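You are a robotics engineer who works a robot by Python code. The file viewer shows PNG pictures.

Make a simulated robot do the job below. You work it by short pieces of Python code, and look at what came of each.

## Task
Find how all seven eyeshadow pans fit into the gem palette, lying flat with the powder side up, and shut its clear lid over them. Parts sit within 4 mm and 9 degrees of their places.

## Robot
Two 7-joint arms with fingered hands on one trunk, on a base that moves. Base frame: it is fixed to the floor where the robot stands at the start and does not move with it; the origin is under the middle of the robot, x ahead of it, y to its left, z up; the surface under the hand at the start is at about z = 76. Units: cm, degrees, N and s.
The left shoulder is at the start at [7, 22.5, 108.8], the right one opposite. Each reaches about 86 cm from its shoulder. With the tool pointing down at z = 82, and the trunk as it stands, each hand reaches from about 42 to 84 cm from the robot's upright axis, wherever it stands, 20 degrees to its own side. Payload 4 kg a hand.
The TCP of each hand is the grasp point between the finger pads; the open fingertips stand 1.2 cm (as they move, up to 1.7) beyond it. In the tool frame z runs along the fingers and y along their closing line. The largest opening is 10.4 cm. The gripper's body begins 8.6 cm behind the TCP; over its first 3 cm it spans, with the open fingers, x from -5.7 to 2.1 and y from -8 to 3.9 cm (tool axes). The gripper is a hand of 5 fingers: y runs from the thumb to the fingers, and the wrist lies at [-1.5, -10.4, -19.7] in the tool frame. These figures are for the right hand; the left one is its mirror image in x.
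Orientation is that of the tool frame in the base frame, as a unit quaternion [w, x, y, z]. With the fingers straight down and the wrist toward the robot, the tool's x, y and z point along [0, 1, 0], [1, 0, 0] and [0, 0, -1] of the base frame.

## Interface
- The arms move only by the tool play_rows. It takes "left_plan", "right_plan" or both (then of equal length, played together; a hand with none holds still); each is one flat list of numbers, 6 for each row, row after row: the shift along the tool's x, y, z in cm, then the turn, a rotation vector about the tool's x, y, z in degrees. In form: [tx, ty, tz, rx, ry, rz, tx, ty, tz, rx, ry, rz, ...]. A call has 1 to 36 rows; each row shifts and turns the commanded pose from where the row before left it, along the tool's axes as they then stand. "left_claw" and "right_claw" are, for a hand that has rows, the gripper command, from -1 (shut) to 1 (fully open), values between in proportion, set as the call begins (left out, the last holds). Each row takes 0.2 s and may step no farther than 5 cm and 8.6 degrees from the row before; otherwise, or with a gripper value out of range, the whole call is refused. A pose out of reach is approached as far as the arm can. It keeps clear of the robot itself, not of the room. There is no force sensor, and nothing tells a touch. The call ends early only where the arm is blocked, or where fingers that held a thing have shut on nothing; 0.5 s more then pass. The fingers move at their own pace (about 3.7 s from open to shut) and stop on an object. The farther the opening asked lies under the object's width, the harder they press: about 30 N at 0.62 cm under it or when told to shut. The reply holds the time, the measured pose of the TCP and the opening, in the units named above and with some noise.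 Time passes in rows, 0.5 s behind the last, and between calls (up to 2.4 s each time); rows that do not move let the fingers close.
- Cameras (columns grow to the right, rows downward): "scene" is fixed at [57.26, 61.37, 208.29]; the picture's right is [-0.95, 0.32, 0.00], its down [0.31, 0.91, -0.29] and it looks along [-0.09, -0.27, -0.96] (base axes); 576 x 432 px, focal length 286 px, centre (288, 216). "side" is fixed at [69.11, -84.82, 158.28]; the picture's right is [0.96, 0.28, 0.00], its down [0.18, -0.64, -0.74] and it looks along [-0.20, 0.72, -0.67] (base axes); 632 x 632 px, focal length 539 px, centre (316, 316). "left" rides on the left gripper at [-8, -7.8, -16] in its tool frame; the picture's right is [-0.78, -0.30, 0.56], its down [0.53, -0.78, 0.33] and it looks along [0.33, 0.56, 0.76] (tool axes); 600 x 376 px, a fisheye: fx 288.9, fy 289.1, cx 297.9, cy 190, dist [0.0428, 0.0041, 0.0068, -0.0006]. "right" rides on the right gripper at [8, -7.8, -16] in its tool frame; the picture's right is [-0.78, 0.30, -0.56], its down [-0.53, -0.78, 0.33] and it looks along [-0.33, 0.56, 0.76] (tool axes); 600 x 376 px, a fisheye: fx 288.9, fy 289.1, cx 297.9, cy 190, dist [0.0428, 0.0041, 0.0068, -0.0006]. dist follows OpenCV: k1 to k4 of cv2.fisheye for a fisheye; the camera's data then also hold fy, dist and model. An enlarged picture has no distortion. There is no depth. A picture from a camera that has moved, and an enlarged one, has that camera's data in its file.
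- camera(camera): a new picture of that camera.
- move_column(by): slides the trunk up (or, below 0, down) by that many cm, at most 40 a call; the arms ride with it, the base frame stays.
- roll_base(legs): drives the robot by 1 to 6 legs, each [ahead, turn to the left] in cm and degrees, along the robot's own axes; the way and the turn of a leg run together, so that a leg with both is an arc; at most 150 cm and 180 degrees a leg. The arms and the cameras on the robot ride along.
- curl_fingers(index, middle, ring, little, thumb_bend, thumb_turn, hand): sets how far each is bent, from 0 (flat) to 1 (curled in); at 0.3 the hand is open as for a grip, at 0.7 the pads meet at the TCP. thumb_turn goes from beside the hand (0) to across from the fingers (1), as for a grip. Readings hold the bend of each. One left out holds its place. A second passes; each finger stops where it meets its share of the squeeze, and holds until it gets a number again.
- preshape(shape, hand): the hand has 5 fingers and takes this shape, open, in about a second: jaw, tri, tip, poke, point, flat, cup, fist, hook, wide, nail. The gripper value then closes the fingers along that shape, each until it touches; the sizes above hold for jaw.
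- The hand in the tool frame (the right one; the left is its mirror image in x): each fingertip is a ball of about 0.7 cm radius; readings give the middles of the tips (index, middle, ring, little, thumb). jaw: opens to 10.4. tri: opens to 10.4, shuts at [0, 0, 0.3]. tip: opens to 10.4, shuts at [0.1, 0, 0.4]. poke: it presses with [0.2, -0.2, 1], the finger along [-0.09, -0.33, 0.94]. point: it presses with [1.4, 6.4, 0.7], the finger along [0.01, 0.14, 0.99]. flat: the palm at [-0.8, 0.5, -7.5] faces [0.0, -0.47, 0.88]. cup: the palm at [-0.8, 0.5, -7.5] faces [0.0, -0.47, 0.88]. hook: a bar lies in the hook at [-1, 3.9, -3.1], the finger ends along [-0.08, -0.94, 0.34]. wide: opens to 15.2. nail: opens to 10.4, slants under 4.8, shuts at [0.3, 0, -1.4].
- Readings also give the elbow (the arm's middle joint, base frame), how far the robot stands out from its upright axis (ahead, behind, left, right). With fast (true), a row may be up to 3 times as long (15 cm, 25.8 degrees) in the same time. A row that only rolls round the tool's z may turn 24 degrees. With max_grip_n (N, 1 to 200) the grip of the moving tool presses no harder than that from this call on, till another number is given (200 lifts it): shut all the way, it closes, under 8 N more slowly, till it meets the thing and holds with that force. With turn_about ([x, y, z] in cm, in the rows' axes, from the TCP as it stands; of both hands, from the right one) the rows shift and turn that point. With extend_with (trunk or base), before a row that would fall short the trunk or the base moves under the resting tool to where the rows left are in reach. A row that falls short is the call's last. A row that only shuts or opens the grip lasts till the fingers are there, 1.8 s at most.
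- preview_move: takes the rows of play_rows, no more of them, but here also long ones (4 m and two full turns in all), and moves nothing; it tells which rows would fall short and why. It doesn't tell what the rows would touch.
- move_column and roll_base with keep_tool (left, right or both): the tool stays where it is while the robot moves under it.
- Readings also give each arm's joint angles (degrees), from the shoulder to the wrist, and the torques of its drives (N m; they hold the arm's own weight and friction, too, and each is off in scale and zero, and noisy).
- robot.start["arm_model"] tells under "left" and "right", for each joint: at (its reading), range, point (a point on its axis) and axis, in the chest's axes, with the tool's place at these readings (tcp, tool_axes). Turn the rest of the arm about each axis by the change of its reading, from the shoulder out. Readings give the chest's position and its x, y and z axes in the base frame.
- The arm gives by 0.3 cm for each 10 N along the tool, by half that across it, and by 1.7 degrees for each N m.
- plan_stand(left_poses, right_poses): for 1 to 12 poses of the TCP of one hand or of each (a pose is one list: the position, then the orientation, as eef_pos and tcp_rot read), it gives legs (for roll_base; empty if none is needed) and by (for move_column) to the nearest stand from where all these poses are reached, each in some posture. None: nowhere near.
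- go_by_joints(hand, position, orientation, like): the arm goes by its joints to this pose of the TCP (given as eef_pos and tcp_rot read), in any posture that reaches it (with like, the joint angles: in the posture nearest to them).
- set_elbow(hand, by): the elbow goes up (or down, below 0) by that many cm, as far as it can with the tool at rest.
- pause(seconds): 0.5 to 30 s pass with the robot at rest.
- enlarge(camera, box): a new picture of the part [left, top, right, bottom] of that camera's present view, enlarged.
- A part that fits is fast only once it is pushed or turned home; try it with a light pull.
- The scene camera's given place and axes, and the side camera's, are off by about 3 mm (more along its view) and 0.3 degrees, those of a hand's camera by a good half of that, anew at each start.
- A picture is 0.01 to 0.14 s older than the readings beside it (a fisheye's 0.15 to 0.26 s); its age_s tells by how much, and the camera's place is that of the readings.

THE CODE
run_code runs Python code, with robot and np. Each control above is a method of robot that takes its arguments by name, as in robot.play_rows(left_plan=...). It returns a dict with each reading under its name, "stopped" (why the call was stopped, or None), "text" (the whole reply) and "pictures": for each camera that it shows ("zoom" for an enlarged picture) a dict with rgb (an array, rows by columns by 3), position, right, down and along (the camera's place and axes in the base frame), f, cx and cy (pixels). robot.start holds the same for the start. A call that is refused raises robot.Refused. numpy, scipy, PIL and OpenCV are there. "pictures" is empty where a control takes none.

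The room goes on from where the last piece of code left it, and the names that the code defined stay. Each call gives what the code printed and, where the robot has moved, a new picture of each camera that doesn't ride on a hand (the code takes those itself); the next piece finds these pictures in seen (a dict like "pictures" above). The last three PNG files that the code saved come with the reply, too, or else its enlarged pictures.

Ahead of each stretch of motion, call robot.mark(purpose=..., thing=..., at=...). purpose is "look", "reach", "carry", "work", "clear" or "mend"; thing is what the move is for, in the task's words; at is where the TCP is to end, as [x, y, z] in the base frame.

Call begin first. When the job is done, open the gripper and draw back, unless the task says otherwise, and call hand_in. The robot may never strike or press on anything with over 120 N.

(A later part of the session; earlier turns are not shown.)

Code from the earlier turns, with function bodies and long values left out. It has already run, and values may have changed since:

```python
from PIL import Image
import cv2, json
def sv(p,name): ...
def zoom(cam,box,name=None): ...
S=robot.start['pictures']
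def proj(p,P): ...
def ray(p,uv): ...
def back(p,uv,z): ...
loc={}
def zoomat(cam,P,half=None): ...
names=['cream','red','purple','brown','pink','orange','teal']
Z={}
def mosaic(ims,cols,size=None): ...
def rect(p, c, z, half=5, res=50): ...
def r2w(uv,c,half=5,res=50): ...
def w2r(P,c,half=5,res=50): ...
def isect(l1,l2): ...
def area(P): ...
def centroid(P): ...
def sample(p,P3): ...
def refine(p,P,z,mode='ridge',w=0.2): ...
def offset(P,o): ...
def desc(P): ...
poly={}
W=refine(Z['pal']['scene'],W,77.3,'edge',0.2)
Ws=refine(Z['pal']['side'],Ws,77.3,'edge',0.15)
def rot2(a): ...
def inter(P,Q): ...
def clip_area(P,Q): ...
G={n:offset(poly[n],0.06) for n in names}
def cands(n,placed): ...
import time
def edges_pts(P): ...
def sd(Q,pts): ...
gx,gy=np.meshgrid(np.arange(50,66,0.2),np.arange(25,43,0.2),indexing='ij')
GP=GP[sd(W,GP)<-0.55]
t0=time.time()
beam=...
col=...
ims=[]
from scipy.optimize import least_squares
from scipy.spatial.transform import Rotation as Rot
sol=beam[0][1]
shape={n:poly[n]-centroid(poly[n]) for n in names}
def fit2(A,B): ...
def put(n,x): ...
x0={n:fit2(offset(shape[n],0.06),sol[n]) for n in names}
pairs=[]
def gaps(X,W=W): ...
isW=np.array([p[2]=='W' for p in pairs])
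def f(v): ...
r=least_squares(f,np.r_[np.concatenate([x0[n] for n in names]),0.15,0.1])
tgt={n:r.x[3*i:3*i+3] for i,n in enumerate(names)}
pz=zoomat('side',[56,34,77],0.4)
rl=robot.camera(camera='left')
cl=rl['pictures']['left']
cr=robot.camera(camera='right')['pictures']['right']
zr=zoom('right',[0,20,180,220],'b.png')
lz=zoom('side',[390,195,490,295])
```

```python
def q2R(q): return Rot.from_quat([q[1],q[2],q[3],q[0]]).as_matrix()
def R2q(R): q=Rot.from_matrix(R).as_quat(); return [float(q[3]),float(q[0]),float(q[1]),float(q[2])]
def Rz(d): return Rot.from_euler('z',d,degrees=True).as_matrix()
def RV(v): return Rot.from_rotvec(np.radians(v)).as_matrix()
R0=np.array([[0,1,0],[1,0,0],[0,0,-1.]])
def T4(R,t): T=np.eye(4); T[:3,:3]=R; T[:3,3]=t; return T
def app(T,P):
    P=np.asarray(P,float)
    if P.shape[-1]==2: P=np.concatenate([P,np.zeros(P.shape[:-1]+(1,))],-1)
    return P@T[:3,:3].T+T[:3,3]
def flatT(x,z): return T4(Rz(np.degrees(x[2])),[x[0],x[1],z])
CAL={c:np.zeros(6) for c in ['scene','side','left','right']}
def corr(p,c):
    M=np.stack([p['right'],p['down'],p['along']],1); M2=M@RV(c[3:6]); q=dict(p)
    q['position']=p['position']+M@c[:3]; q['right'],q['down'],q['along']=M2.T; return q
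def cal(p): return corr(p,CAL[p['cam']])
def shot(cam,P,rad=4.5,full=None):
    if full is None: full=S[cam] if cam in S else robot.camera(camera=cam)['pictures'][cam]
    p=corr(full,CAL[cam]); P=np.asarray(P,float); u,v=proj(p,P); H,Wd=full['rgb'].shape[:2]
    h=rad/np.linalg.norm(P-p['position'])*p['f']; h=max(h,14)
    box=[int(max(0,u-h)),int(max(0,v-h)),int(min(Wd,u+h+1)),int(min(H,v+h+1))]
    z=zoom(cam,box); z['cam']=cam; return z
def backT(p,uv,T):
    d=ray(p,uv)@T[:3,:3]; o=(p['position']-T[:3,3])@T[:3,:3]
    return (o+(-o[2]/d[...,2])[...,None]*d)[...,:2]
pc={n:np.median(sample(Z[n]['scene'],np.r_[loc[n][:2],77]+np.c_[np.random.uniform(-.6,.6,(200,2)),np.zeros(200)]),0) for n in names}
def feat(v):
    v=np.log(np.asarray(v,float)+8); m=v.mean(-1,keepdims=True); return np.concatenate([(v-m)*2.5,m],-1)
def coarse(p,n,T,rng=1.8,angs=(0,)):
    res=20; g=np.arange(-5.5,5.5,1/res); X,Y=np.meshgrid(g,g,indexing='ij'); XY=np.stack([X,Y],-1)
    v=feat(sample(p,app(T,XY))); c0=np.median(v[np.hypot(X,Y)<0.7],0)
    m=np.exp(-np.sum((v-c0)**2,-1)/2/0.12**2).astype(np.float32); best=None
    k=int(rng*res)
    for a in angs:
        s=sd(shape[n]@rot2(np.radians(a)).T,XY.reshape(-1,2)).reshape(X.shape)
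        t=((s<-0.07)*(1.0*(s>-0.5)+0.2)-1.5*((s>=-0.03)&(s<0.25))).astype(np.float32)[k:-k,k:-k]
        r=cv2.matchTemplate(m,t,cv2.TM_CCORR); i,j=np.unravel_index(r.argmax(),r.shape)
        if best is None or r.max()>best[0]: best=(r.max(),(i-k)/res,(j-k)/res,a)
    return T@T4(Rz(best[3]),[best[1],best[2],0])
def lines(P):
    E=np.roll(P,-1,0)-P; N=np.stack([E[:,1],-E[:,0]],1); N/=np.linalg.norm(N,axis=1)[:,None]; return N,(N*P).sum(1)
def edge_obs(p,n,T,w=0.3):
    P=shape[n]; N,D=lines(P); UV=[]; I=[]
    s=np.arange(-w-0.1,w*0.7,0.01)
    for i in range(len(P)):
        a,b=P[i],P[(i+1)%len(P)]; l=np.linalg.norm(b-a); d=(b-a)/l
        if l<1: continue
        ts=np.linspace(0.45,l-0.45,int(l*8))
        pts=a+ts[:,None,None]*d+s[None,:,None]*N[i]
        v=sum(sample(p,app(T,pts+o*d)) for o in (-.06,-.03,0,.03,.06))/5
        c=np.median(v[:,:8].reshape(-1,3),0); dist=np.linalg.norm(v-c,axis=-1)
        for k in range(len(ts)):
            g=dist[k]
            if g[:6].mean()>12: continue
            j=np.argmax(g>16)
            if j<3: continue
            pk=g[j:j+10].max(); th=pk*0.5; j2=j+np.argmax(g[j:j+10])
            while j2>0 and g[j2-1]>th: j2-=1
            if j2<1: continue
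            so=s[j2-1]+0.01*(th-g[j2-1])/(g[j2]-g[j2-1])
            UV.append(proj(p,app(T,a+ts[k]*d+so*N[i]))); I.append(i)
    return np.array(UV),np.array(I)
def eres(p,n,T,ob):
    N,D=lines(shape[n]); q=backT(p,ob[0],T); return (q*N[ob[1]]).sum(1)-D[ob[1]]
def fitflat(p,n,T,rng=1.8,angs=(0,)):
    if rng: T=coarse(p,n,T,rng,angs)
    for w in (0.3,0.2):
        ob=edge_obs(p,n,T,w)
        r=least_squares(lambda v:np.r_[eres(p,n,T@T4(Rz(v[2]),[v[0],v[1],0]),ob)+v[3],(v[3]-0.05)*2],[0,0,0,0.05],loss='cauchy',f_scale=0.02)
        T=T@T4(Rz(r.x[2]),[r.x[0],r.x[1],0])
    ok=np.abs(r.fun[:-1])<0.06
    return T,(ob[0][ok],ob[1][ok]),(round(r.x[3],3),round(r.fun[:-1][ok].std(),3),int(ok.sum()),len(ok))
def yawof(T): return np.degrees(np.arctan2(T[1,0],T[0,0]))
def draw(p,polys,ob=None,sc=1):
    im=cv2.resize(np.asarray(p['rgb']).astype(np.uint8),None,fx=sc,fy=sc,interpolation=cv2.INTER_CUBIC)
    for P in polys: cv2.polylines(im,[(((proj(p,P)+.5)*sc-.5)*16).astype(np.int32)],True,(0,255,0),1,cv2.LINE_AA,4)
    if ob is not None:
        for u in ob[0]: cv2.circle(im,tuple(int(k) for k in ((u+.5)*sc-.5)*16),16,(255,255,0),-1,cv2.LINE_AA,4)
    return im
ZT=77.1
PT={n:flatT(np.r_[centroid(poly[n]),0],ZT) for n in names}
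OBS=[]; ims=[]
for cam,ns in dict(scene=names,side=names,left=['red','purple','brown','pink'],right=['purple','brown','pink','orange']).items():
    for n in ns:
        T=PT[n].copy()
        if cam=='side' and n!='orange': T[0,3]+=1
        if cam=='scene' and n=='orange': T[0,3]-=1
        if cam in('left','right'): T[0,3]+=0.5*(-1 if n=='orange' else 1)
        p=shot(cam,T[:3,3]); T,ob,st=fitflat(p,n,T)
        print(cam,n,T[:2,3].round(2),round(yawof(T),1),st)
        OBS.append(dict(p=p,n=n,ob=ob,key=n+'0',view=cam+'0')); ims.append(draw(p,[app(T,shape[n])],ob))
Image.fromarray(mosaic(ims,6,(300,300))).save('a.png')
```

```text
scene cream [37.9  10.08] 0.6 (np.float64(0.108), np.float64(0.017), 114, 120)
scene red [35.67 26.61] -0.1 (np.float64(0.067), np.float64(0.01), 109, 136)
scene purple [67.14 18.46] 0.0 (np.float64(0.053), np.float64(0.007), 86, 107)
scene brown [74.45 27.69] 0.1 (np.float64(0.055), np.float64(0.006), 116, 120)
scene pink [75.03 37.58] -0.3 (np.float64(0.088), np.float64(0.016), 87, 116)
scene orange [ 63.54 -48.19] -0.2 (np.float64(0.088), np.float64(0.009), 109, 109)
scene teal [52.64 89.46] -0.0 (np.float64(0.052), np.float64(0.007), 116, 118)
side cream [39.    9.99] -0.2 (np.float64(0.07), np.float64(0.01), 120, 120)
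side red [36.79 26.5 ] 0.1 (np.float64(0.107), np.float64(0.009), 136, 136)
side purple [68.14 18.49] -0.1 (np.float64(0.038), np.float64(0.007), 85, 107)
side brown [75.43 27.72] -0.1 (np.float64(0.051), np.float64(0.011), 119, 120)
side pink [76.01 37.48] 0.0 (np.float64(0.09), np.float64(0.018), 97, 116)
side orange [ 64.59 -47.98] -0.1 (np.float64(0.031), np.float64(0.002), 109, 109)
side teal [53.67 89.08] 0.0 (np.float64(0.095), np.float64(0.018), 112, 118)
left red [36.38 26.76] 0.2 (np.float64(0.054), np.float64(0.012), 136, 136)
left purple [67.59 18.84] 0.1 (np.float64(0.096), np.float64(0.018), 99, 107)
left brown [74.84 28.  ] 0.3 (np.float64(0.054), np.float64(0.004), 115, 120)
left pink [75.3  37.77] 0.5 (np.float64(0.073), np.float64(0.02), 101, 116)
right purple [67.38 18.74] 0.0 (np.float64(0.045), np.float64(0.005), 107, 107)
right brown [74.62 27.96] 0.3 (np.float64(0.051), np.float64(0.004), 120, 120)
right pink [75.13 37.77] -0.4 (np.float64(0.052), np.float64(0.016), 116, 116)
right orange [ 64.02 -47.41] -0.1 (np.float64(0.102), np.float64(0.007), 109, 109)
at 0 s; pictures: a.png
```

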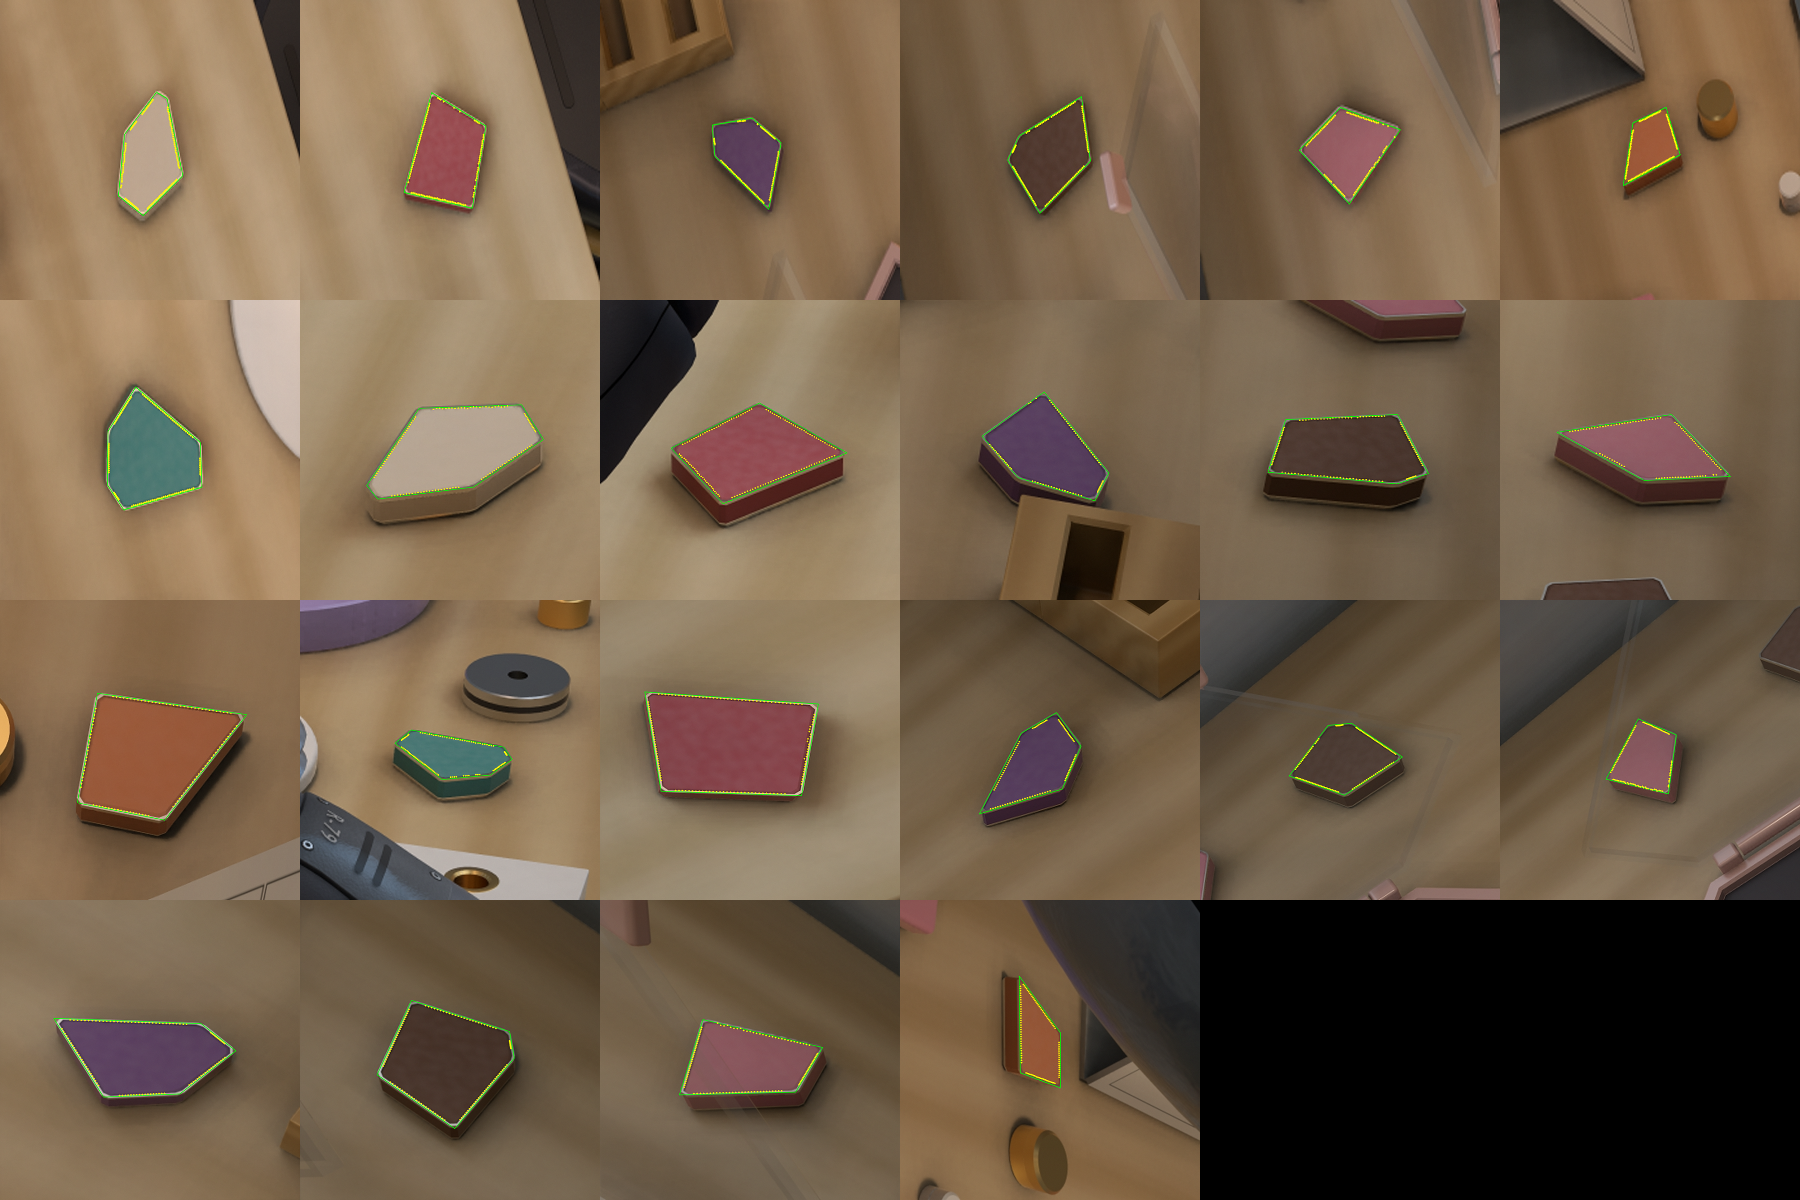

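```python
def slim(p): return {k:v for k,v in p.items() if k!='rgb'}
BO=[]
def addobs(p,T,key,view,sig=0.03,zk='T',pc_=None):
    q=pc_ if pc_ is not None else cal(p)
    BO.append(dict(p=slim(p),uv=proj(q,T[:3,3]),key=key,view=view,sig=sig,zk=zk,xy=T[:2,3].copy()))
for o in OBS:
    n=o['n']; p=o['p']; T=PT[n]
    r=least_squares(lambda v:np.r_[eres(p,n,T@T4(Rz(v[2]),[v[0],v[1],0]),o['ob'])+v[3],(v[3]-0.05)*2],[0,0,0,0.05])
    addobs(p,T@T4(Rz(r.x[2]),[r.x[0],r.x[1],0]),o['key'],o['view'],0.035)
ZK={'T':77.1}
def bundle(verbose=True):
    keys=sorted({o['key'] for o in BO}); views=sorted({o['view'] for o in BO if o['p']['cam'] in('left','right')}); cams=list(CAL); zs=list(ZK)
    x0=np.r_[np.concatenate([CAL[c] for c in cams]),[ZK[z] for z in zs],np.concatenate([[o['xy'] for o in BO if o['key']==k][-1] for k in keys]),np.zeros(6*len(views))]
    a=24+len(zs); b=a+2*len(keys)
    def f(x):
        R=[]
        for o in BO:
            i=cams.index(o['p']['cam']); p=corr(o['p'],x[6*i:6*i+6])
            if o['view'] in views: j=views.index(o['view']); p=corr(p,x[b+6*j:b+6*j+6])
            k=keys.index(o['key']); R.append((back(p,o['uv'],x[24+zs.index(o['zk'])])[:2]-x[a+2*k:a+2*k+2])/o['sig'])
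        for i,c in enumerate(cams):
            s=np.array([.25,.25,.45,.25,.25,.25])*(1 if i<2 else .55); R.append(x[6*i:6*i+6]/s)
        R.append([(x[24]-77.1)/0.4]); R.append(x[b:]/np.tile([.03,.03,.03,.06,.06,.06],len(views)))
        return np.concatenate(R)
    r=least_squares(f,x0,loss='soft_l1',f_scale=2); x=r.x; C=np.sqrt(np.diag(np.linalg.pinv(r.jac.T@r.jac)))
    for i,c in enumerate(cams): CAL[c]=x[6*i:6*i+6]
    for i,z in enumerate(zs): ZK[z]=x[24+i]
    XY={k:x[a+2*i:a+2*i+2] for i,k in enumerate(keys)}
    if verbose:
        for c in cams: print(c,CAL[c].round(2))
        print('z',{z:round(ZK[z],2) for z in zs},C[24:a].round(2),'rms',r.fun[:2*len(BO)].std().round(2),'max',np.abs(r.fun[:2*len(BO)]).max().round(1))
        print({k:(XY[k].round(2).tolist(),C[a+2*i:a+2*i+2].max().round(2).item()) for i,k in enumerate(keys)})
    return XY
XY=bundle()
ll=shot('left',[68,34,84],13); Image.fromarray(cv2.resize(np.clip(ll['rgb']*1.6,0,255).astype(np.uint8),None,fx=2,fy=2,interpolation=cv2.INTER_CUBIC)).save('a.png')
hz=shot('right',[65.5,31,78],4); Image.fromarray(cv2.resize(hz['rgb'],None,fx=2,fy=2,interpolation=cv2.INTER_CUBIC)).save('b.png')
def tri(obs):
    A=np.zeros((3,3)); b=np.zeros(3)
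    for p,uv in obs:
        p=cal(p); d=ray(p,uv); d/=np.linalg.norm(d); M=np.eye(3)-np.outer(d,d); A+=M; b+=M@p['position']
    return np.linalg.solve(A,b)
ps=Z['pal']['scene']; ps['cam']='scene'; lz['cam']='side'; zr['cam']='right'
print('tab top',tri([(ps,np.array([213,503])/2.5),(lz,np.array([882,118])/2),(zr,(196,137))]))
print('hinge -y end top',tri([(ps,np.array([533,448])/2.5),(lz,np.array([509,769])/2),(zr,(265,383))]))
print('wing',tri([(ps,np.array([376,146])/2.5),(zr,(357,396))]))
```

```text
scene [-0.09  0.12  0.39 -0.06 -0.14 -0.16]
side [-0.06  0.08  0.24  0.08 -0.19 -0.04]
left [-0.02  0.07 -0.28 -0.    0.    0.07]
right [ 0.08 -0.05  0.07  0.02  0.1   0.01]
z {'T': np.float64(76.98)} [0.18] rms 0.38 max 0.8
{'brown0': ([74.86, 27.89], 0.16), 'cream0': ([38.44, 10.17], 0.13), 'orange0': ([64.22, -47.84], 0.21), 'pink0': ([75.38, 37.72], 0.17), 'purple0': ([67.58, 18.65], 0.15), 'red0': ([36.17, 26.68], 0.14), 'teal0': ([52.88, 89.43], 0.23)}
tab top [70.22272359 33.77829907 92.29871948]
hinge -y end top [65.54832616 31.3073688  78.07975932]
wing [66.45857583 25.56264134 82.12688534]
at 0 s; pictures: a.png, b.png
```

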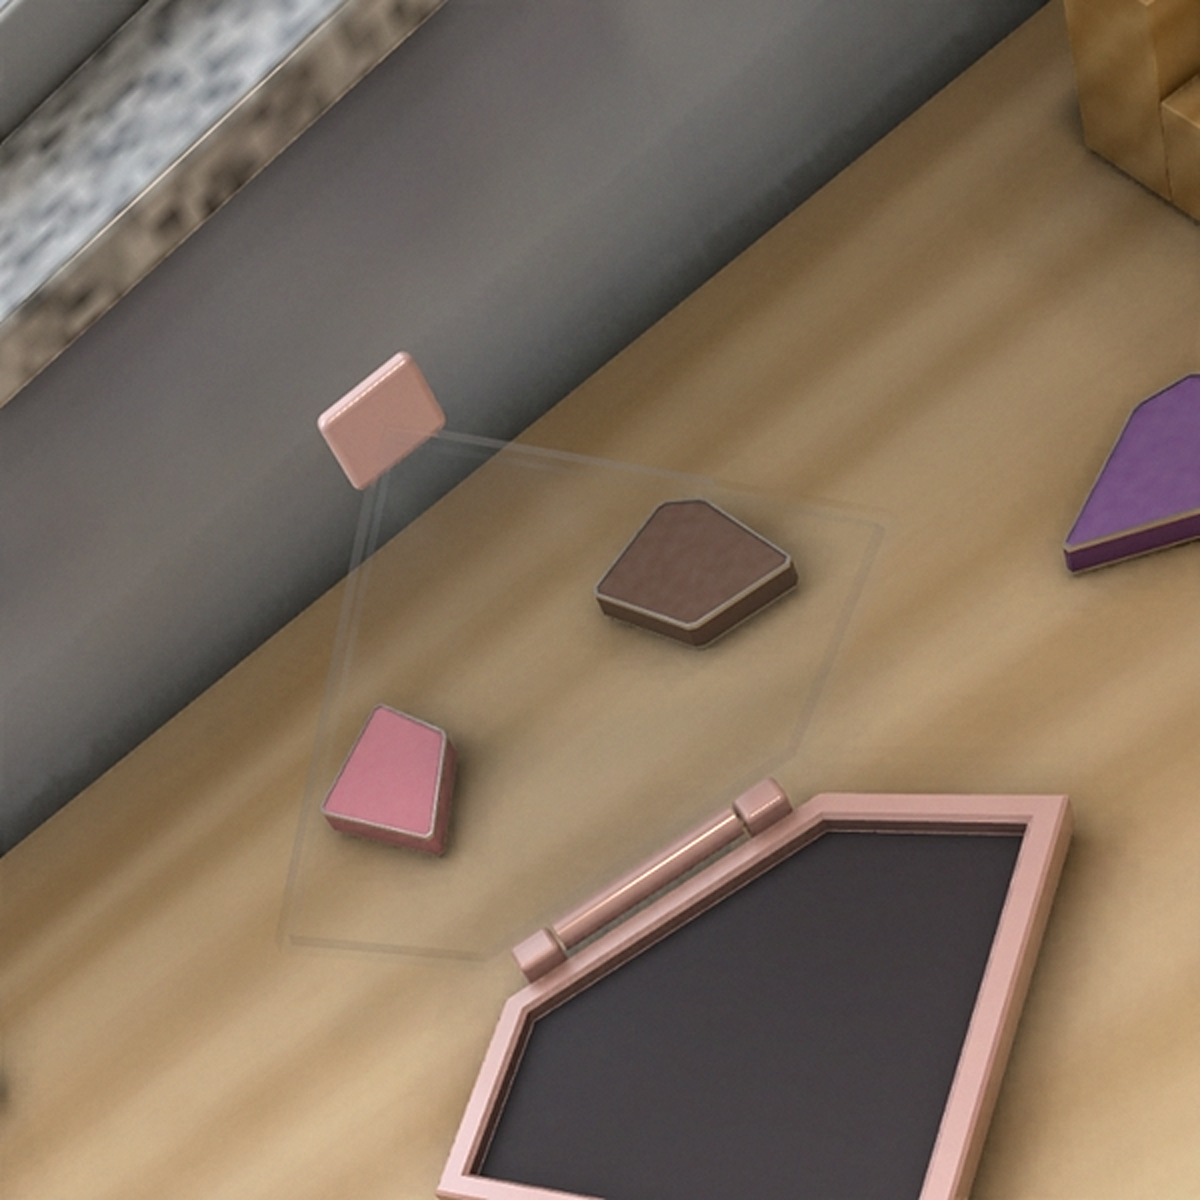

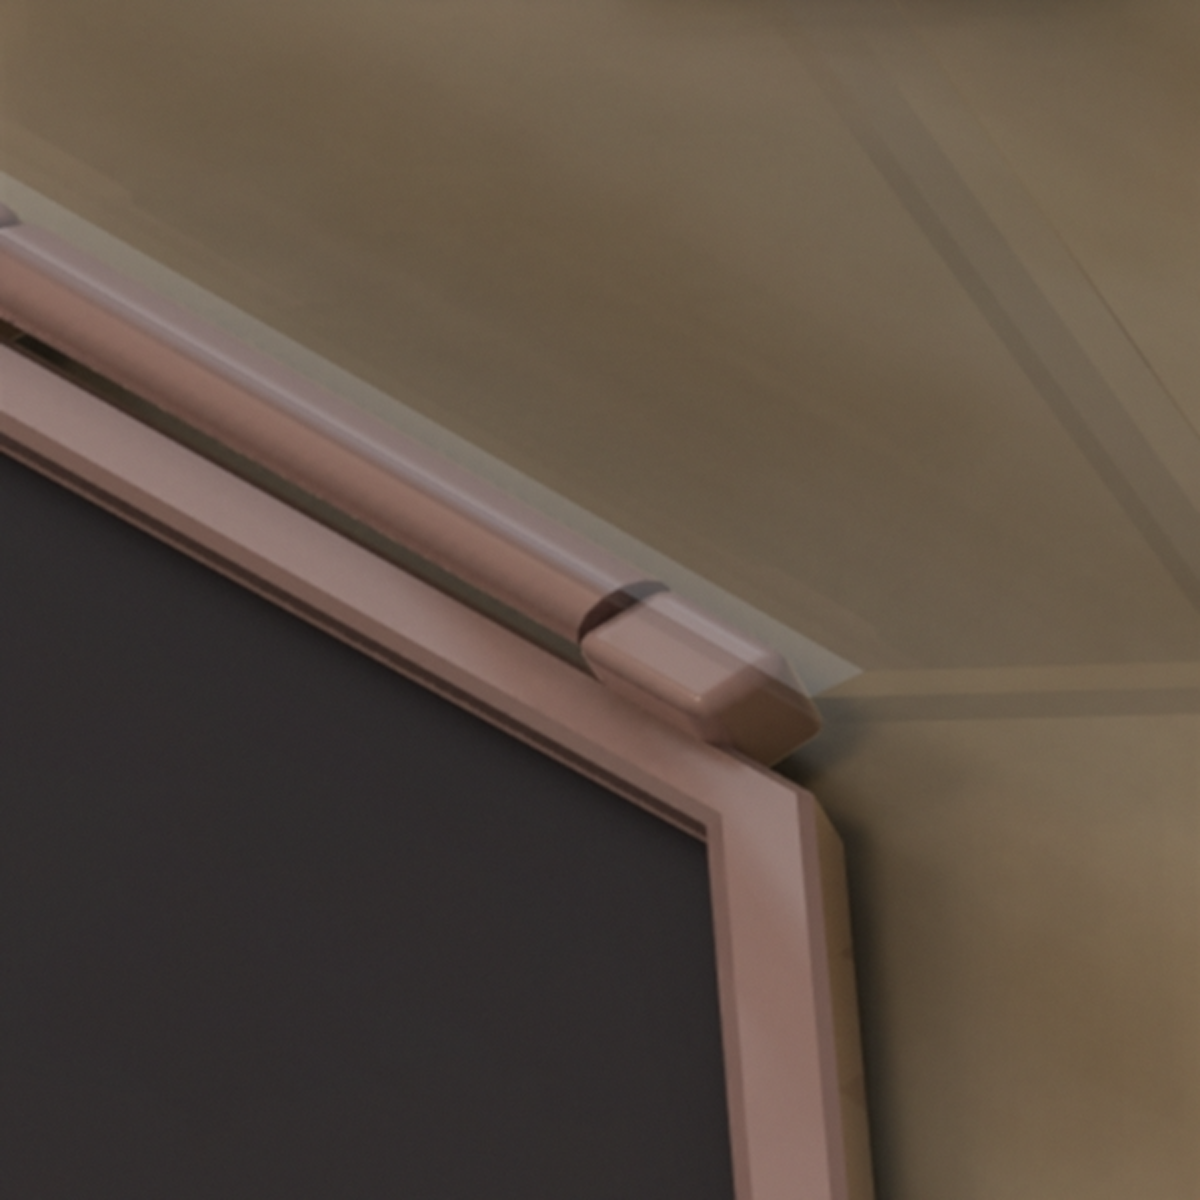

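```python
def zc(cam,box): z=zoom(cam,box); z['cam']=cam; return z
o1=zc('scene',[170,150,330,270]); o2=zc('side',[330,170,570,410])
o3=zc('scene',[240,300,416,432]); o4=zc('side',[340,30,540,230])
o5=zc('scene',[130,0,290,120]); o6=zc('side',[300,432,500,632])
def pair(a,b,name):
    A=cv2.resize(a['rgb'],None,fx=1.5,fy=1.5,interpolation=cv2.INTER_CUBIC); B=cv2.resize(b['rgb'],None,fx=1.5,fy=1.5,interpolation=cv2.INTER_CUBIC)
    im=np.zeros((max(len(A),len(B)),A.shape[1]+B.shape[1],3),np.uint8); im[:len(A),:A.shape[1]]=A; im[:len(B),A.shape[1]:]=B; Image.fromarray(im).save(name)
pair(o1,o2,'a.png'); pair(o3,o4,'b.png'); pair(o5,o6,'c.png')
```

```text
at 0 s; pictures: a.png, b.png, c.png
```

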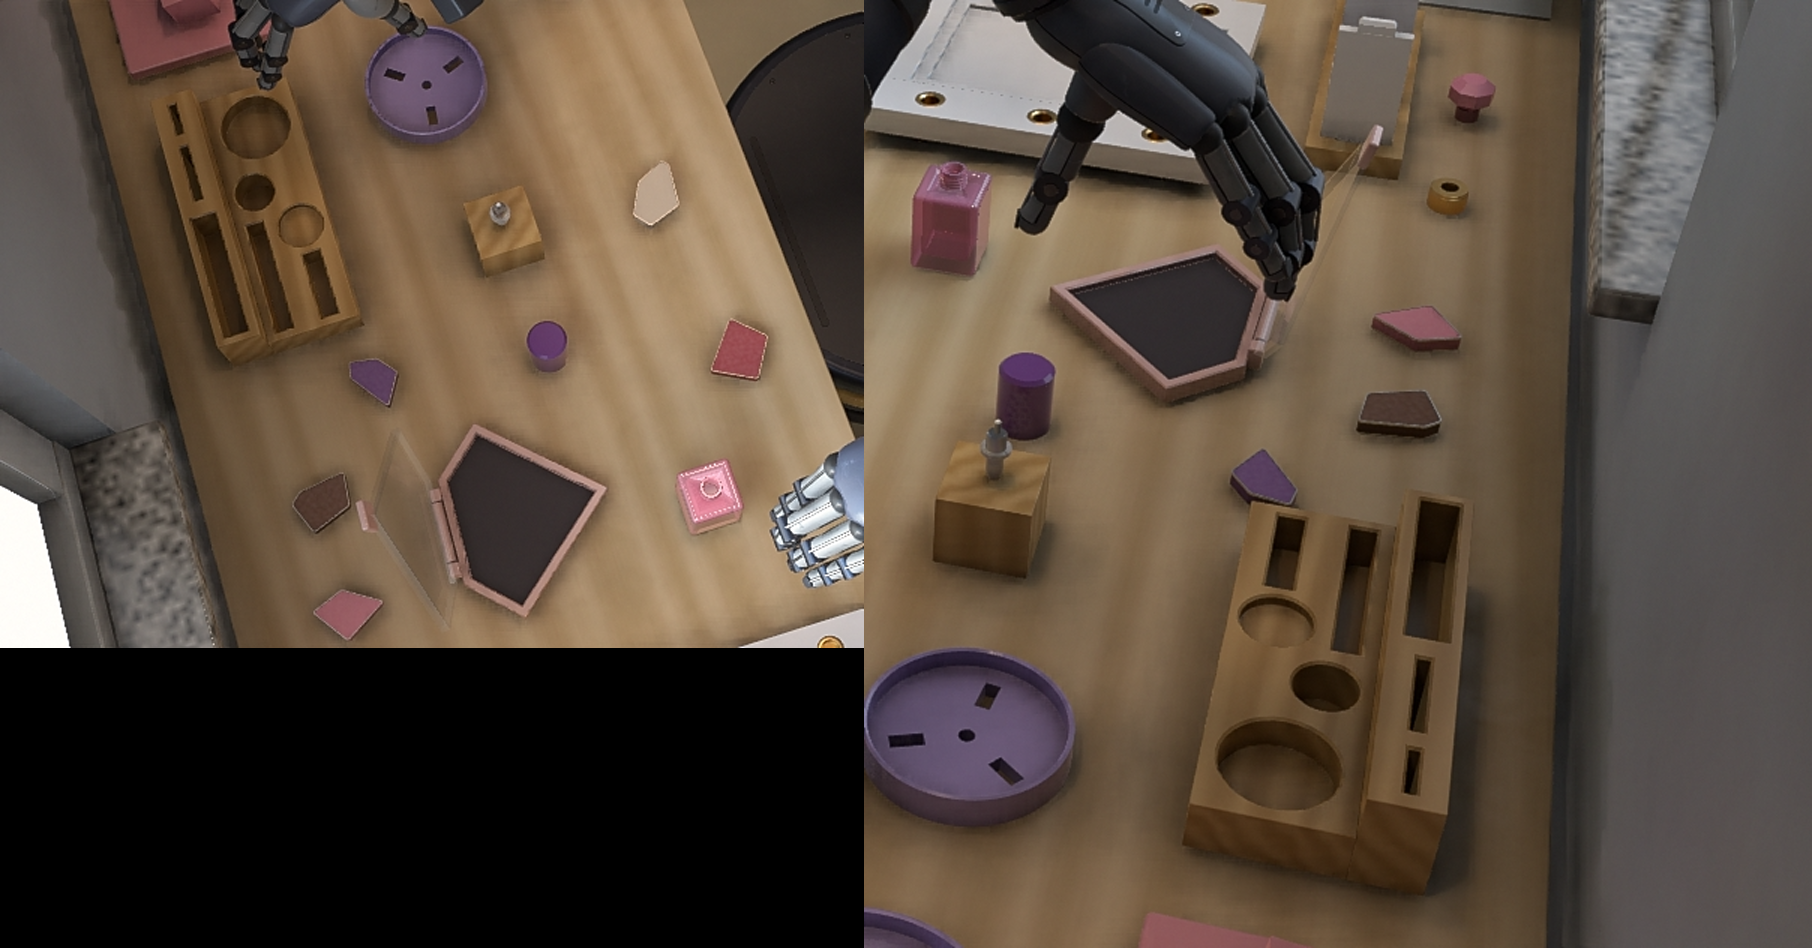

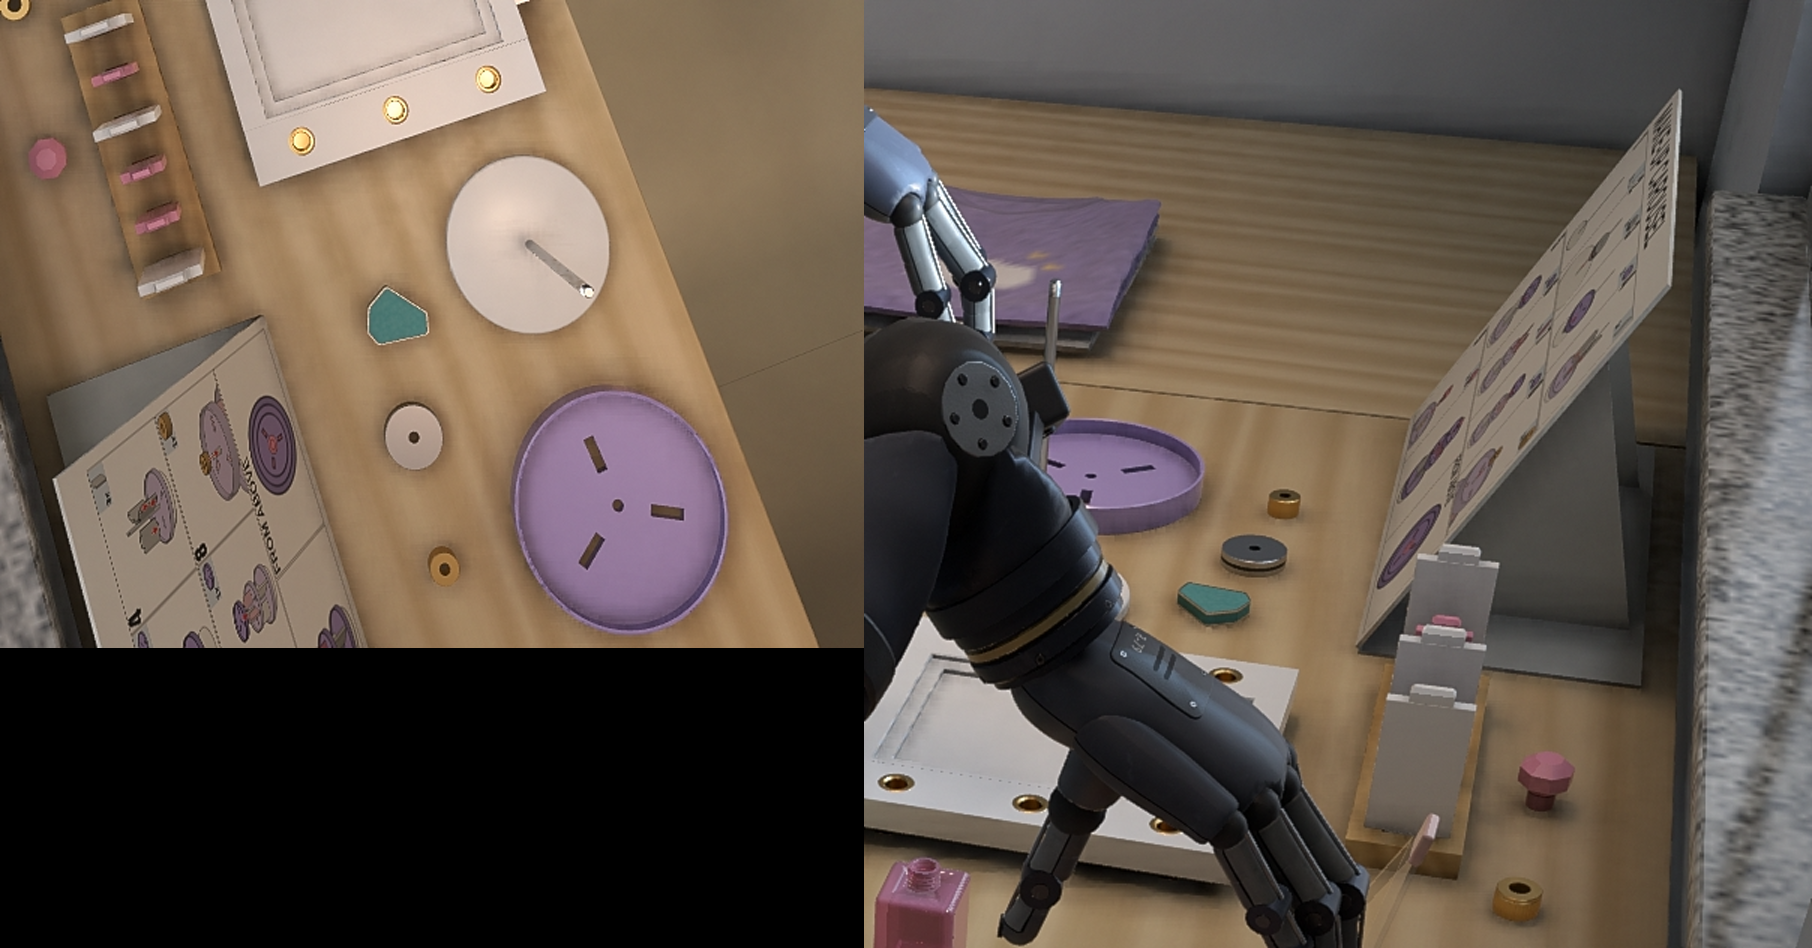

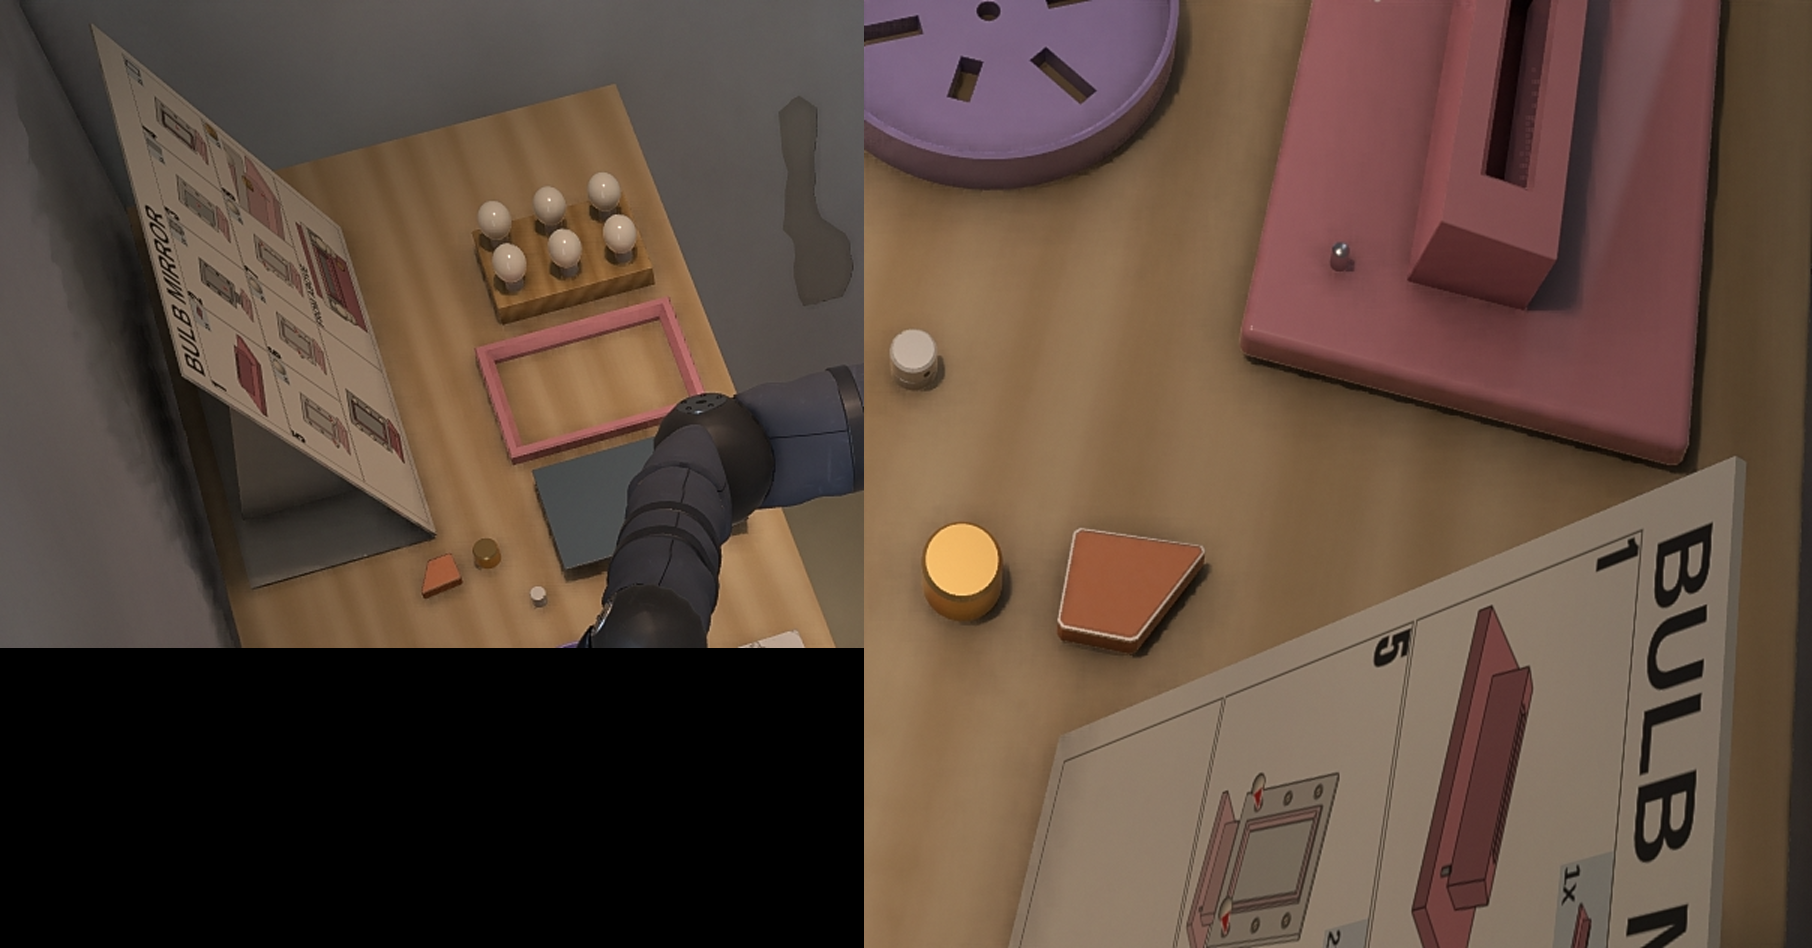

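```python
def tp(a,b,u,v): return tri([(a,np.array(u)/1.5),(b,(np.array(v)-[864,0])/1.5)]).round(1)
for k,(A,B,u,v) in dict(cyl=(o1,o2,(546,339),(1027,367)),bottle=(o1,o2,(711,487),(953,169)),pin=(o1,o2,(499,206),(998,422)),woodc=(o1,o2,(465,202),(1036,517)),
 org1=(o1,o2,(360,298),(1252,502)),org2=(o1,o2,(259,329),(1407,491)),org3=(o1,o2,(217,342),(1472,499)),sill=(o1,o2,(163,422),(1597,290)),
 pole=(o3,o4,(587,291),(1055,284)),signc=(o3,o4,(55,480),(1670,285)),signb=(o3,o4,(260,317),(1358,645)),plate1=(o3,o4,(98,30),(1433,688)),plate6=(o3,o4,(171,281),(1460,548)),frame=(o3,o4,(260,186),(1298,670)),
 sign2c=(o5,o6,(183,377),(1738,459)),sign2b=(o5,o6,(433,532),(1061,737)),gold=(o5,o6,(486,550),(962,560)),wknob=(o5,o6,(538,593),(913,351))).items(): print(k,tp(A,B,u,v))
print('table back',back(cal(o2),np.array([1560-864,600])/1.5,76),'front',back(cal(o1),np.array([770,205])/1.5,76))
AM=robot.start['arm_model']
def FK(h,q,pts=False):
    m=AM[h]; R=np.eye(3); t=np.zeros(3); ps=[]
    for i in range(7):
        ax=np.array(m['axis'][i]); p=np.array(m['point'][i]); ps.append(R@p+t)
        Ri=cv2.Rodrigues(ax/np.linalg.norm(ax)*np.radians(q[i]-m['at'][i]))[0]; t=t+R@(p-Ri@p); R=R@Ri
    out=(R@np.array(m['tcp'])+t,R@np.array(m['tool_axes']).T)
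    return out+(np.array(ps),) if pts else out
def IK(h,P,R,q0=None,cz=108.84,head=0,xy=(0,0),wm=0.02):
    m=AM[h]; rg=np.array(m['range']); q0=np.array(m['at'] if q0 is None else q0,float)
    P=Rz(-head)@(np.array(P)-[xy[0],xy[1],cz]); R=Rz(-head)@R; mid=rg.mean(1); hf=(rg[:,1]-rg[:,0])/2
    def f(q):
        p,r=FK(h,q); return np.r_[p-P,20*cv2.Rodrigues(r@R.T)[0].ravel(),wm*((q-mid)/hf)**3]
    r=least_squares(f,np.clip(q0,rg[:,0]+.1,rg[:,1]-.1),bounds=(rg[:,0],rg[:,1]),max_nfev=80)
    return r.x,np.linalg.norm(r.fun[:6]),np.minimum(r.x-rg[:,0],rg[:,1]-r.x).min()
tests=[('cream pk','left',[38.4,10.2,77.3],[-60,110]),('cream pk','right',[38.4,10.2,77.3],[-60,110]),('cream pl','left',[61,35.8,78],[-70,110]),('cream pl','right',[61,35.8,78],[-70,110]),
('red pk','left',[36.2,26.7,77.3],[-35,55,145]),('red pl','left',[55.6,34.2,78],[-130,-40,50]),('red pk','right',[36.2,26.7,77.3],[55,145]),('red pl','right',[55.6,34.2,78],[-40,50]),
('purple pk','left',[67.6,18.6,77.3],[35,-25]),('purple pk','right',[67.6,18.6,77.3],[35,155]),('purple pl','left',[62,31.5,78],[-3,-60]),('purple pl','right',[62,31.5,78],[-3,120]),
('brown pk','left',[74.9,27.9,77.3],[-77,10,103]),('brown pk','right',[74.9,27.9,77.3],[10,103]),('brown pl','left',[58.5,36.8,78],[-122,-35,58]),('brown pl','right',[58.5,36.8,78],[58]),
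('pink pk','left',[75.4,37.7,77.3],[-65]),('pink pl','left',[61,39.5,78],[-55]),
('orange pk','right',[64.2,-47.8,77.3],[-85,-10]),('orange pl','right',[60.4,28.8,78],[42,117]),
('teal pk','left',[52.9,89.4,77.3],[-20,30,-80,-150]),('teal pl','left',[59,32,78],[43,93,-17,-87])]
for nm,h,P,ys in tests:
    for y in ys:
        out=[]
        for cz in (100,108.84,120):
            q,e,mg=IK(h,P,Rz(y)@R0,cz=cz); out.append(f'{cz:.0f}: e{e:.1f} m{mg:.0f}')
        print(nm,h,y,*out)
```

```text
cyl [52.2 21.2 80.4]
bottle [43.4 38.5 82.9]
pin [52.6  9.8 84.6]
woodc [55.5  6.9 80.7]
org1 [66.9 12.3 80.1]
org2 [75.4 13.  82.2]
org3 [79.  13.1 82.4]
sill [83.2 21.5 91.5]
pole [40.1 87.6 98.2]
signc [ 78.4  85.8 102.3]
signb [63.6 85.7 76.6]
plate1 [68.9 59.4 87.1]
plate6 [69.  79.1 87.1]
frame [60.2 75.8 79.1]
sign2c [ 78.6 -52.7 102.2]
sign2b [ 63.6 -52.9  76.8]
gold [ 59.2 -48.7  77.2]
wknob [ 55.6 -42.2  77.1]
table back [85.10526878 13.44040549 76.        ] front [28.68323102 14.11247013 76.        ]
cream pk left -60 100: e0.0 m8 109: e0.0 m13 120: e0.0 m25
cream pk left 110 100: e0.0 m0 109: e7.5 m0 120: e2.9 m0
cream pk right -60 100: e0.0 m0 109: e0.0 m0 120: e0.0 m0
cream pk right 110 100: e0.0 m33 109: e0.0 m36 120: e0.0 m36
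cream pl left -70 100: e0.0 m27 109: e0.0 m32 120: e0.0 m39
cream pl left 110 100: e0.0 m0 109: e0.0 m0 120: e0.0 m10
cream pl right -70 100: e17.0 m0 109: e17.3 m0 120: e18.5 m0
cream pl right 110 100: e9.8 m0 109: e10.5 m0 120: e12.4 m0
red pk left -35 100: e0.0 m2 109: e0.0 m7 120: e0.0 m20
red pk left 55 100: e0.8 m0 109: e0.0 m0 120: e0.0 m10
red pk left 145 100: e7.1 m0 109: e10.1 m0 120: e7.4 m0
red pl left -130 100: e0.0 m3 109: e0.0 m8 120: e0.0 m11
red pl left -40 100: e0.0 m44 109: e0.0 m51 120: e0.0 m58
red pl left 50 100: e0.0 m13 109: e0.0 m12 120: e0.0 m26
red pk right 55 100: e0.0 m10 109: e0.0 m10 120: e0.0 m11
red pk right 145 100: e0.0 m0 109: e0.4 m0 120: e1.6 m0
red pl right -40 100: e11.8 m0 109: e12.0 m0 120: e13.0 m0
red pl right 50 100: e3.4 m0 109: e3.9 m0 120: e5.5 m0
purple pk left 35 100: e0.0 m18 109: e0.0 m25 120: e0.0 m37
purple pk left -25 100: e0.0 m43 109: e0.0 m51 120: e0.0 m48
purple pk right 35 100: e0.0 m5 109: e0.1 m0 120: e2.4 m0
purple pk right 155 100: e10.9 m0 109: e11.4 m0 120: e13.1 m0
purple pl left -3 100: e0.0 m39 109: e0.0 m48 120: e0.0 m61
purple pl left -60 100: e0.0 m39 109: e0.0 m42 120: e0.0 m50
purple pl right -3 100: e7.0 m0 109: e7.5 m0 120: e9.1 m0
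purple pl right 120 100: e9.2 m0 109: e9.8 m0 120: e11.6 m0
brown pk left -77 100: e3.2 m5 109: e3.9 m5 120: e5.8 m5
brown pk left 10 100: e0.0 m43 109: e0.0 m47 120: e0.0 m35
brown pk left 103 100: e3.3 m5 109: e3.9 m5 120: e5.9 m5
brown pk right 10 100: e8.9 m0 109: e9.8 m0 120: e12.2 m0
brown pk right 103 100: e12.8 m0 109: e13.6 m0 120: e15.9 m0
brown pl left -122 100: e0.0 m0 109: e0.0 m6 120: e1.5 m5
brown pl left -35 100: e0.0 m43 109: e0.0 m49 120: e0.0 m59
brown pl left 58 100: e0.0 m9 109: e0.0 m14 120: e0.0 m26
brown pl right 58 100: e6.0 m0 109: e6.6 m0 120: e8.6 m0
pink pk left -65 100: e4.0 m5 109: e4.7 m5 120: e6.7 m5
pink pl left -55 100: e0.0 m32 109: e0.0 m38 120: e0.0 m45
orange pk right -85 100: e0.0 m10 109: e0.0 m18 120: e0.0 m35
orange pk right -10 100: e0.0 m41 109: e0.0 m54 120: e0.0 m57
orange pl right 42 100: e1.6 m0 109: e2.1 m0 120: e4.0 m0
orange pl right 117 100: e6.7 m0 109: e7.3 m0 120: e9.1 m0
teal pk left -20 100: e11.3 m5 109: e12.1 m5 120: e14.2 m5
teal pk left 30 100: e6.2 m5 109: e7.1 m5 120: e9.6 m5
teal pk left -80 100: e17.4 m5 109: e17.9 m5 120: e19.5 m5
teal pk left -150 100: e19.3 m0 109: e19.6 m0 120: e20.9 m0
teal pl left 43 100: e0.0 m15 109: e0.0 m20 120: e0.0 m31
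teal pl left 93 100: e0.0 m0 109: e0.0 m0 120: e0.0 m7
teal pl left -17 100: e0.0 m45 109: e0.0 m49 120: e0.0 m59
teal pl left -87 100: e0.0 m25 109: e0.0 m32 120: e0.0 m37
at 0 s; pictures: none, as the robot has not moved
```

```python
def RT(yaw,lean=0,pitch=0): return Rz(yaw)@R0@RV([0,-lean,0])@RV([pitch,0,0])
for n in names:
    N,D=lines(shape[n]); print(n,'normals',np.degrees(np.arctan2(N[:,1],N[:,0])).round(1),'dist',D.round(2))
def chk(h,A,ya,B,yb,lean,cz,head,xy=(0,0),head2=None,xy2=None):
    q,e,m=IK(h,A,RT(ya,lean),cz=cz,head=head,xy=xy); q2,e2,m2=IK(h,B,RT(yb,lean),cz=cz,head=head if head2 is None else head2,xy=xy if xy2 is None else xy2)
    return f'[{m if e<.1 else -e:.0f},{m2 if e2<.1 else -e2:.0f}]'
for head in (0,-15,-30):
    for lean in (0,15,25):
        print('cream',head,lean,*[f'{cz}:'+chk('left',[38.4,10.2,77.3],-73,[62.5,35.8,78],110,lean,cz,head) for cz in (109,116,122,128,134)])
for head in (-20,-30,-40,-50):
    for lean in (0,-8):
        print('pink',head,lean,*[f'{cz}:'+chk('left',[75.4,37.7,77.3],-64,[61,39.5,78.5],-55,lean,cz,head) for cz in (102,109,116,122,128)])
for head in (30,45,60):
    for lean in (0,12):
        print('brown',head,lean,*[f'{cz}:'+chk('right',[74.9,27.9,77.3],102,[58.5,36.8,78.5],57,lean,cz,head) for cz in (102,109,116,122,128)])
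```

```text
cream normals [ 174.3 -135.   -62.6  -26.7   37.8  109.3] dist [1.81 3.22 1.96 1.74 2.76 2.08]
red normals [ 147.9 -134.9  -39.    61. ] dist [2.05 2.34 1.9  2.25]
purple normals [-142.1 -101.    -9.9   34.7  150.2] dist [1.56 1.74 2.06 1.27 1.83]
brown normals [174.3 -82.6 -48.5  21.6 110.3] dist [2.2  1.64 2.17 2.19 1.73]
pink normals [-123.9  -69.5   34.1  120.3] dist [1.65 1.82 1.77 1.68]
orange normals [-176.4  -85.2  -24.2   97.7] dist [1.73 1.79 1.46 1.48]
teal normals [ 162.  -139.6  -62.4  -21.6   24.5   82.1] dist [2.69 1.75 2.2  2.27 2.44 1.67]
cream 0 0 109:[17,1] 116:[24,8] 122:[32,18] 128:[41,-1] 134:[49,-3]
cream 0 15 109:[27,7] 116:[30,12] 122:[36,22] 128:[42,25] 134:[45,-0]
cream 0 25 109:[21,10] 116:[27,21] 122:[34,24] 128:[37,22] 134:[41,22]
cream -15 0 109:[7,0] 116:[14,0] 122:[23,7] 128:[32,18] 134:[44,18]
cream -15 15 109:[16,0] 116:[24,5] 122:[32,14] 128:[42,24] 134:[52,36]
cream -15 25 109:[24,4] 116:[30,11] 122:[34,21] 128:[39,31] 134:[44,31]
cream -30 0 109:[-0,0] 116:[8,0] 122:[17,4] 128:[27,15] 134:[33,27]
cream -30 15 109:[9,0] 116:[17,4] 122:[25,13] 128:[36,24] 134:[41,35]
cream -30 25 109:[13,3] 116:[20,13] 122:[26,23] 128:[32,33] 134:[38,32]
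pink -20 0 102:[-1,16] 109:[-1,21] 116:[-2,27] 122:[-4,33] 128:[-5,39]
pink -20 -8 102:[32,19] 109:[25,24] 116:[-1,30] 122:[-2,38] 128:[-4,46]
pink -30 0 102:[20,12] 109:[-0,16] 116:[-1,25] 122:[-3,33] 128:[-4,40]
pink -30 -8 102:[22,12] 109:[28,21] 116:[20,29] 122:[-1,37] 128:[-3,44]
pink -40 0 102:[18,2] 109:[6,10] 116:[-1,17] 122:[-2,23] 128:[-4,32]
pink -40 -8 102:[20,4] 109:[25,12] 116:[25,19] 122:[-1,26] 128:[-3,33]
pink -50 0 102:[16,2] 109:[-0,5] 116:[-1,8] 122:[-3,14] 128:[-5,23]
pink -50 -8 102:[15,3] 109:[23,6] 116:[18,11] 122:[-1,15] 128:[-3,38]
brown 30 0 102:[-4,31] 109:[-5,31] 116:[-6,28] 122:[-7,23] 128:[-9,9]
brown 30 12 102:[-1,28] 109:[-2,27] 116:[-3,25] 122:[-5,21] 128:[-7,11]
brown 45 0 102:[-0,37] 109:[-1,45] 116:[-2,48] 122:[-4,46] 128:[-5,42]
brown 45 12 102:[42,33] 109:[36,40] 116:[21,45] 122:[-1,44] 128:[-3,40]
brown 60 0 102:[28,33] 109:[35,45] 116:[26,55] 122:[-1,62] 128:[-3,64]
brown 60 12 102:[36,28] 109:[45,39] 116:[50,48] 122:[38,56] 128:[5,62]
at 0 s; pictures: none, as the robot has not moved
```

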